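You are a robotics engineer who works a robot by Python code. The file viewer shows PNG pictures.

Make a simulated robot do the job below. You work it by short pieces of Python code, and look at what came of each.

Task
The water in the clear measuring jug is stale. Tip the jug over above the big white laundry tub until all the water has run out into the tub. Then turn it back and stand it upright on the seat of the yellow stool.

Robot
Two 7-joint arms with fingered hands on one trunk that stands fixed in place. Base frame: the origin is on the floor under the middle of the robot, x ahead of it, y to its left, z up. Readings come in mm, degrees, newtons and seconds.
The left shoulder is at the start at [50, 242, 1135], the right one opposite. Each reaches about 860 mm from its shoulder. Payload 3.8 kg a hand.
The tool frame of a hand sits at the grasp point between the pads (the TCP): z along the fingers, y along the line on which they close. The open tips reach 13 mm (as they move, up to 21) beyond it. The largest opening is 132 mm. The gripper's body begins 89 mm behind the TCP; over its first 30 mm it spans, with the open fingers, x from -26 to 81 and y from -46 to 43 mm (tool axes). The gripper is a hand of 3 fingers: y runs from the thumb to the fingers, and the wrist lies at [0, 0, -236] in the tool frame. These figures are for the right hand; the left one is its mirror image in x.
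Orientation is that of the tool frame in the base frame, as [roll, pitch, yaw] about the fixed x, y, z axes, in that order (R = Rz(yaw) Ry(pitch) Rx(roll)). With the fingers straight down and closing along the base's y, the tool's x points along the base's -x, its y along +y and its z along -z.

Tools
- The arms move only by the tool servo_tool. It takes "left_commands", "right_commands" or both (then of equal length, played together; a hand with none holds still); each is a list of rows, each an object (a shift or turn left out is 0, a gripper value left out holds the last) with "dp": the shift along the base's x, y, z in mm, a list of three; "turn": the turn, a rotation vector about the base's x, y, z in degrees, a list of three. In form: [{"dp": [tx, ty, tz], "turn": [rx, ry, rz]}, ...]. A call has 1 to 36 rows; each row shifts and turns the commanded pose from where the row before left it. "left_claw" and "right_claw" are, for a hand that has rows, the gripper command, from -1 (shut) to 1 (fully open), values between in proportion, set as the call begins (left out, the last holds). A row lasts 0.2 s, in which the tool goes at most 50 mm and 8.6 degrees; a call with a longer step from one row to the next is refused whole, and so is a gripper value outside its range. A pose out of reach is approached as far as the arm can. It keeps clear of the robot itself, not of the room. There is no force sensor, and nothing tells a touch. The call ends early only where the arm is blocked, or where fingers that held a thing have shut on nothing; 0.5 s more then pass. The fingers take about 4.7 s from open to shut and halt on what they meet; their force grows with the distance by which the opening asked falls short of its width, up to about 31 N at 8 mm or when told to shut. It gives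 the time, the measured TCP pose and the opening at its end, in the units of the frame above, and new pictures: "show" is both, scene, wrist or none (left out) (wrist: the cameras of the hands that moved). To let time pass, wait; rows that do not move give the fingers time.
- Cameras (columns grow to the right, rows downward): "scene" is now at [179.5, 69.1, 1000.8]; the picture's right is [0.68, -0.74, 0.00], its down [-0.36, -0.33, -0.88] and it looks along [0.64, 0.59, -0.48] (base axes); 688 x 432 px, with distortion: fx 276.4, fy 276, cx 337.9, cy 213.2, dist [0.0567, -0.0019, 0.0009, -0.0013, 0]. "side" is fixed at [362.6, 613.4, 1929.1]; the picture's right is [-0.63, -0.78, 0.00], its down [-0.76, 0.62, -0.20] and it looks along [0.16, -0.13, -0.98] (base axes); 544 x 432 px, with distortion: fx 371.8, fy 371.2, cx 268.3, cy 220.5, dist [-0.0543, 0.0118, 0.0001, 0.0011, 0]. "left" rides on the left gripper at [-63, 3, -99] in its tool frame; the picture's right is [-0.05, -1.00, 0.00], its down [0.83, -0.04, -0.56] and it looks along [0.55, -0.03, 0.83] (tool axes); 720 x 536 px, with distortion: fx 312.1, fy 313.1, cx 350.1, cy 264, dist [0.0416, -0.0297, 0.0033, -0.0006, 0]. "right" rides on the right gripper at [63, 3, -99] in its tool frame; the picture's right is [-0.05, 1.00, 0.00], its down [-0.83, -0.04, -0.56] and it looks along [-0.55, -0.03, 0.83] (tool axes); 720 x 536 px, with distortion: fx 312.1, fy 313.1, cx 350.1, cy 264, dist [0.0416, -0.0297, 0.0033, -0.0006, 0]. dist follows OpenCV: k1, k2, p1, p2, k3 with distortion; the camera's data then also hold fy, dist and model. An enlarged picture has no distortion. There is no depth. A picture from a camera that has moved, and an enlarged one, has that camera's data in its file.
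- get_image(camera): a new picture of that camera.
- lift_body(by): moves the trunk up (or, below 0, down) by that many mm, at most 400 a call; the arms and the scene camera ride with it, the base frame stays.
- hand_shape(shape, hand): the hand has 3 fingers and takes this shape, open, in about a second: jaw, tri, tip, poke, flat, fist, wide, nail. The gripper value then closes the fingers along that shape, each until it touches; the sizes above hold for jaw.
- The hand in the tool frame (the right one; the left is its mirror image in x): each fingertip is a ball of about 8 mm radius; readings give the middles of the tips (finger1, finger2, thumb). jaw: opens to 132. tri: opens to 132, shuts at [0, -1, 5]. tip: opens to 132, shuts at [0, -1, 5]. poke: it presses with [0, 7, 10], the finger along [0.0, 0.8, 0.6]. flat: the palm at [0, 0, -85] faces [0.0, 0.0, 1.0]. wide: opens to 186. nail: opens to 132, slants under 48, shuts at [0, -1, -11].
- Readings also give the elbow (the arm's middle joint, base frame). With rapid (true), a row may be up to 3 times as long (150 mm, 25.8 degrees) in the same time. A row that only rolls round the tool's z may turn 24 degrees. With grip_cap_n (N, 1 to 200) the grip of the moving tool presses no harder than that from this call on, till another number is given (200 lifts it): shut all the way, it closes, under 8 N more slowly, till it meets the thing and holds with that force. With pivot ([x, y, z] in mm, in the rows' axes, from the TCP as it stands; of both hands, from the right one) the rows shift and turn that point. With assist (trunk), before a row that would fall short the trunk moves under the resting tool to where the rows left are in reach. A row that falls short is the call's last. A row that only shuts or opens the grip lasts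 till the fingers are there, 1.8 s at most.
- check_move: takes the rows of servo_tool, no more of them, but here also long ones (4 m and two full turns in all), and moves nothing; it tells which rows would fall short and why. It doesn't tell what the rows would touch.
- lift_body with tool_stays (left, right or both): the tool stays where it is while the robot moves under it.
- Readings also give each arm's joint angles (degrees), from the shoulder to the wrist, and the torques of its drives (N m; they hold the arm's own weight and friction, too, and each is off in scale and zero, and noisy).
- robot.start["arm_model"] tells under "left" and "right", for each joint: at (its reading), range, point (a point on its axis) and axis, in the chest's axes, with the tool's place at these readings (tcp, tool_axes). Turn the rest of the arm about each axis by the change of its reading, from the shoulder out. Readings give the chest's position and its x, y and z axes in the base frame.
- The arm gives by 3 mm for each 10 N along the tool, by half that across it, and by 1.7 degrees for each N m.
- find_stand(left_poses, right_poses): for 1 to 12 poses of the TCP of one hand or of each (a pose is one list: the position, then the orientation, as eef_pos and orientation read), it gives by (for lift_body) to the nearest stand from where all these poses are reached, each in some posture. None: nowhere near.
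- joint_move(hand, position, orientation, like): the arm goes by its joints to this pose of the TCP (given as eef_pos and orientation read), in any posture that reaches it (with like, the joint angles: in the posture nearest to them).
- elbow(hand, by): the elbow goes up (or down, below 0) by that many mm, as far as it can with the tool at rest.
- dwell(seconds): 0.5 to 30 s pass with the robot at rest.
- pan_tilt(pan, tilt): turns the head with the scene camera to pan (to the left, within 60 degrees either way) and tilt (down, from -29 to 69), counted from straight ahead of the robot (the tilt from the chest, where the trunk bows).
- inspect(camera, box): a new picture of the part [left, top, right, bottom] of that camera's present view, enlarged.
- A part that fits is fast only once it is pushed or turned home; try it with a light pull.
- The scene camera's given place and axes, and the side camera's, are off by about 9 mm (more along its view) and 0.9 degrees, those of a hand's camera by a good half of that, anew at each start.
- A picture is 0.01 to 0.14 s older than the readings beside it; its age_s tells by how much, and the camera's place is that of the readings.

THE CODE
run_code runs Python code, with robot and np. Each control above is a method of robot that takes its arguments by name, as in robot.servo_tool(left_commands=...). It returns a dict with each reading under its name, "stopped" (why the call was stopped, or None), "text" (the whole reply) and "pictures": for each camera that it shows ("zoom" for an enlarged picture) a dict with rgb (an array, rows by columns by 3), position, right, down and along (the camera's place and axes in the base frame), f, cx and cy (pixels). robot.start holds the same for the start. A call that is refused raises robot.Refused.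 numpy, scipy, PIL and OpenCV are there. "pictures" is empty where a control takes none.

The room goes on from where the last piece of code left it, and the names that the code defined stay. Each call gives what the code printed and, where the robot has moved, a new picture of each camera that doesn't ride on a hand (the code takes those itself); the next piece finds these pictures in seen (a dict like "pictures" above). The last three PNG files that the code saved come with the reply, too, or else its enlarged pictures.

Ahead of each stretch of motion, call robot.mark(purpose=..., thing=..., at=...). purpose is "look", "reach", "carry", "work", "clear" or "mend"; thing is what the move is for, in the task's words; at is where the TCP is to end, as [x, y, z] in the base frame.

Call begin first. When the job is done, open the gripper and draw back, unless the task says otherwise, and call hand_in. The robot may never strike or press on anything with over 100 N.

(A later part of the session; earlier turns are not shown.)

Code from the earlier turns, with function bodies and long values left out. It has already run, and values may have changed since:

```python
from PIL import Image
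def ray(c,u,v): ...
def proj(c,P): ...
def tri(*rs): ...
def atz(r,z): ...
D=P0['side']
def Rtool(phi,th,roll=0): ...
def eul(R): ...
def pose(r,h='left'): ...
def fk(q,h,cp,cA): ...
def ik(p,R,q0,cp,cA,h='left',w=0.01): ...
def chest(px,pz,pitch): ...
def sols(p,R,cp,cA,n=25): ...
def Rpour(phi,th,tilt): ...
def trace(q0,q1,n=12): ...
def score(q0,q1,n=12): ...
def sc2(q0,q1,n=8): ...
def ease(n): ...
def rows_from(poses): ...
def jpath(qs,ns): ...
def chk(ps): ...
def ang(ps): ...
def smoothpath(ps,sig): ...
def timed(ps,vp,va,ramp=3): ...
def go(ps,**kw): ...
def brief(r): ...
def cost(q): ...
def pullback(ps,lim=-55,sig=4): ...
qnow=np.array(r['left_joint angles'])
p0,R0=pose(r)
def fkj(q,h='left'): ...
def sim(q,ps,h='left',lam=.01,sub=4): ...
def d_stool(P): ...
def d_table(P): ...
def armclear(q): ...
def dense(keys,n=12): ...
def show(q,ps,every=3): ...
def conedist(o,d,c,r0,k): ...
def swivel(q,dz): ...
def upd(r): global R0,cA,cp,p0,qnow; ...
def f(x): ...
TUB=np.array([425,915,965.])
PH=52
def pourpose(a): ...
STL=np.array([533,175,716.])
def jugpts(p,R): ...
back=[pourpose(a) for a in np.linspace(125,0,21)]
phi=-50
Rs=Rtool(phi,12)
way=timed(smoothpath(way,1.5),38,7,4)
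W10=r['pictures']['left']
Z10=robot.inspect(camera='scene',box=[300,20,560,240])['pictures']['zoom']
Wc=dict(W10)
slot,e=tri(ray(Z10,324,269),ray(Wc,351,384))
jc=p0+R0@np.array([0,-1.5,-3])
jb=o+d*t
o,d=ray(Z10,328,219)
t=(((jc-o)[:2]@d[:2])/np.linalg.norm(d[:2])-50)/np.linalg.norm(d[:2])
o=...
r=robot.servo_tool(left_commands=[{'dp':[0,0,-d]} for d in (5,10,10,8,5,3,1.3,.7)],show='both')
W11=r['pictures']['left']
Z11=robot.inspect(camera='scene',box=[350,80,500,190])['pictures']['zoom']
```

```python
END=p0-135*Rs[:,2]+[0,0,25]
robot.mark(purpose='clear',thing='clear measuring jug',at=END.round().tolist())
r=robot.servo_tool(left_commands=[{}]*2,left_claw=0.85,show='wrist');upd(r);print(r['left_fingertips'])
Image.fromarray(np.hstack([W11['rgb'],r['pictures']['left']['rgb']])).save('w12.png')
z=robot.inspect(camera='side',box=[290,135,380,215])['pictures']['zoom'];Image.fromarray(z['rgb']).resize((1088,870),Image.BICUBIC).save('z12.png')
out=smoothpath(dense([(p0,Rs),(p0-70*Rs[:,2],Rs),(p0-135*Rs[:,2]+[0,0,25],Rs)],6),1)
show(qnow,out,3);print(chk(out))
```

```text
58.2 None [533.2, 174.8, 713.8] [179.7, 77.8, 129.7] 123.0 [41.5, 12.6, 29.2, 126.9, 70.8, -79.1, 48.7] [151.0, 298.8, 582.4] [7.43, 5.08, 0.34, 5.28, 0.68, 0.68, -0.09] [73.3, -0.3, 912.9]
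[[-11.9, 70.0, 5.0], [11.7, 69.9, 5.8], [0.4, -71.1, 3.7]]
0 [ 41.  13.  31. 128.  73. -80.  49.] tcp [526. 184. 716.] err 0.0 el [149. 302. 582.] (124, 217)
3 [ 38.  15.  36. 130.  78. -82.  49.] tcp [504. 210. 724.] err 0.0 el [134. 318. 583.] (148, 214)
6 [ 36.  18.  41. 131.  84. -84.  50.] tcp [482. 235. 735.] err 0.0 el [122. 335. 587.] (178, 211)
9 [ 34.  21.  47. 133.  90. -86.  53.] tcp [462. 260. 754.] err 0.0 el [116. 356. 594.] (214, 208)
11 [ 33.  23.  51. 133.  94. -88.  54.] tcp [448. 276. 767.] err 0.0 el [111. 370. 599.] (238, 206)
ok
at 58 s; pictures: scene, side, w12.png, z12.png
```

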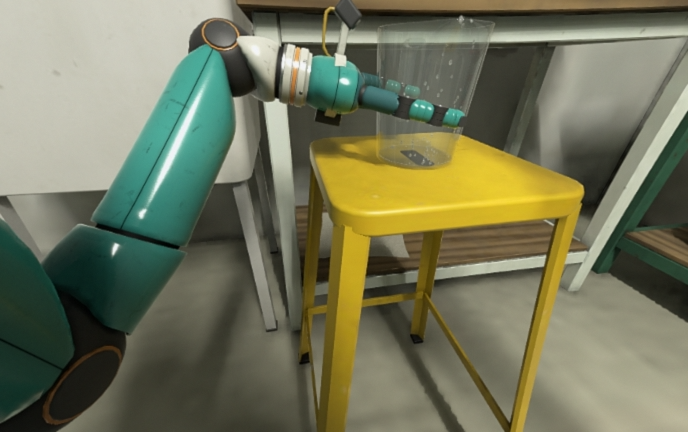

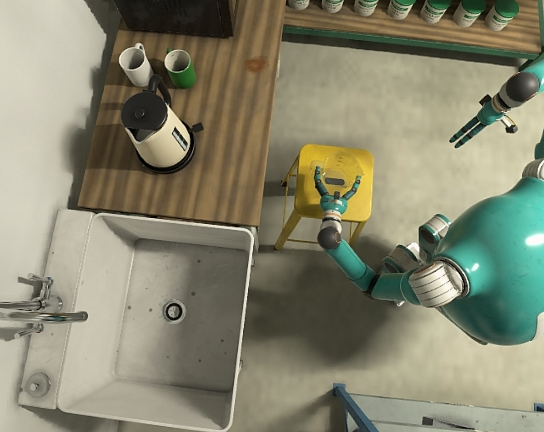

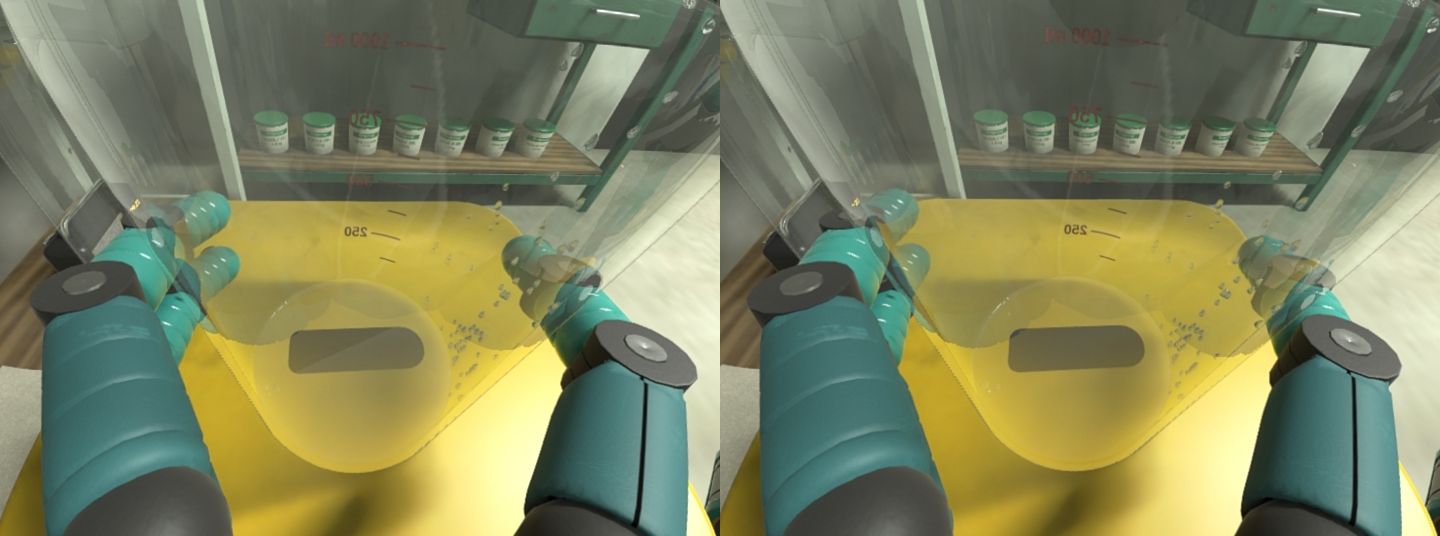

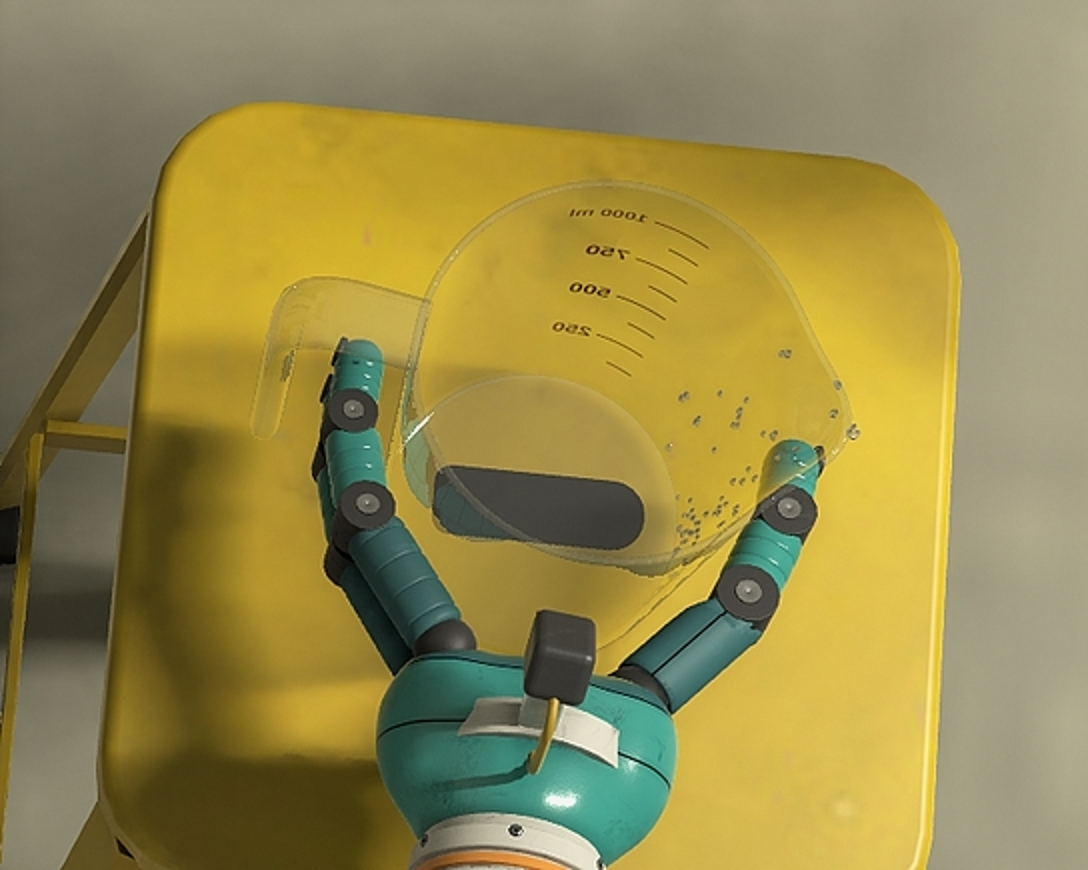

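```python
END=p0-175*Rs[:,2]+[0,0,25]
out=timed(smoothpath(dense([(p0,Rs),(p0-85*Rs[:,2],Rs),(END,Rs)],6),1),28,7,3)
assert chk(out)=='ok';print([armclear(q) for q in sim(qnow,out)][-1])
robot.mark(purpose='clear',thing='clear measuring jug',at=END.round().tolist())
r=go(out,left_claw=1,show='wrist');upd(r)
Image.fromarray(r['pictures']['left']['rgb']).save('w13.png')
d=robot.get_image(camera='side')['pictures']['side']['rgb']
Image.fromarray(np.hstack([D['rgb'],d,np.clip(np.abs(D['rgb'].astype(int)-d)*3,0,255).astype('uint8')])).save('cmp.png')
z=robot.inspect(camera='scene',box=[290,0,590,240])['pictures']['zoom'];Image.fromarray(z['rgb']).save('z13.png')
```

```text
(273, 203)
60.7 None [422.5, 304.3, 773.6] [179.5, 77.7, 129.6] 131.5 [30.7, 24.9, 57.2, 132.2, 100.7, -90.2, 53.5] [94.8, 386.5, 607.9] [3.02, 8.11, 1.63, 3.63, 0.73, 0.76, -0.14] [73.4, -0.3, 912.7]
at 61 s; pictures: scene, side, w13.png, cmp.png, z13.png
```

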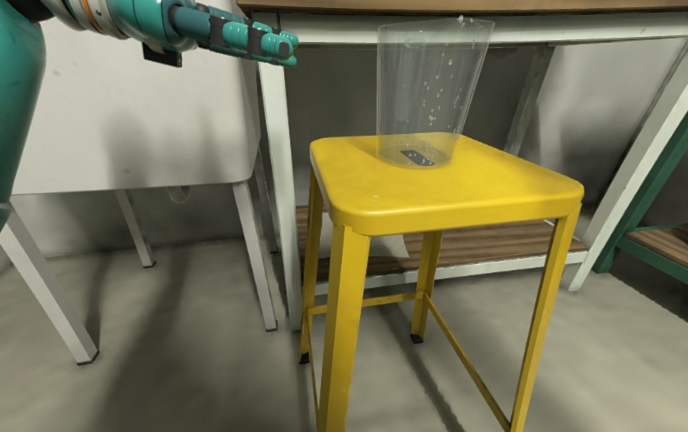

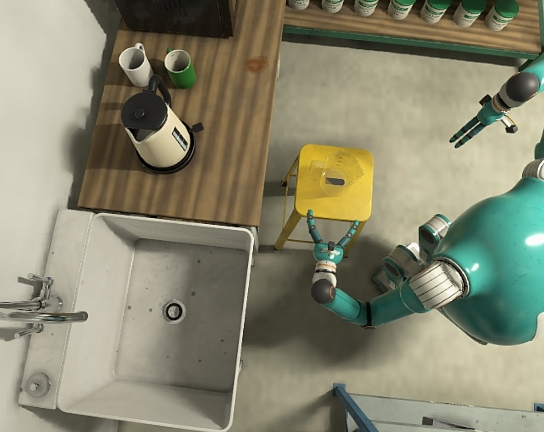

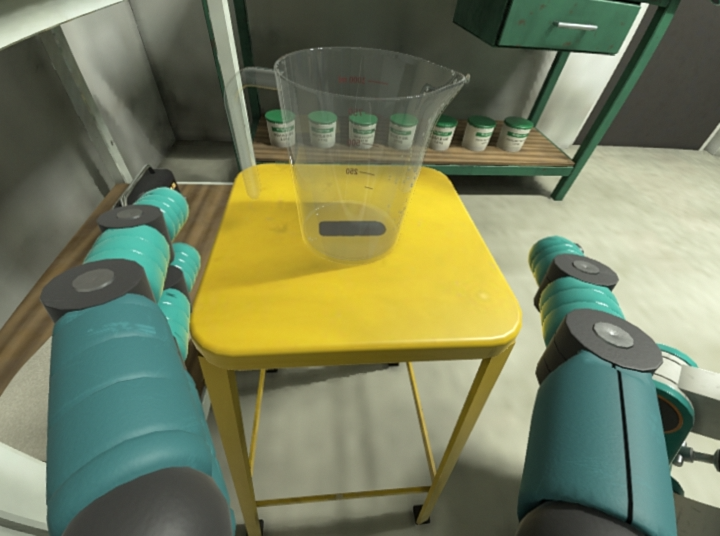

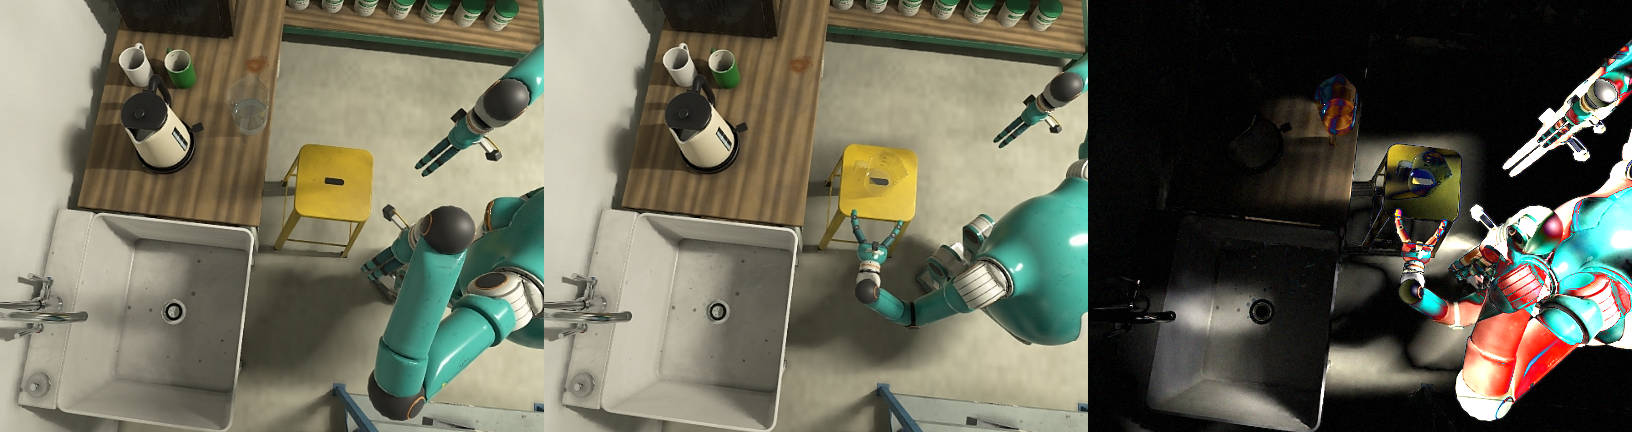

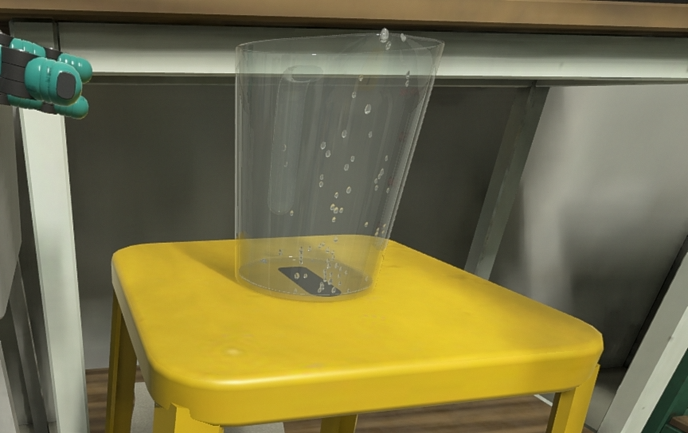

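Request:
hand_in()

```text
Handed in.
```

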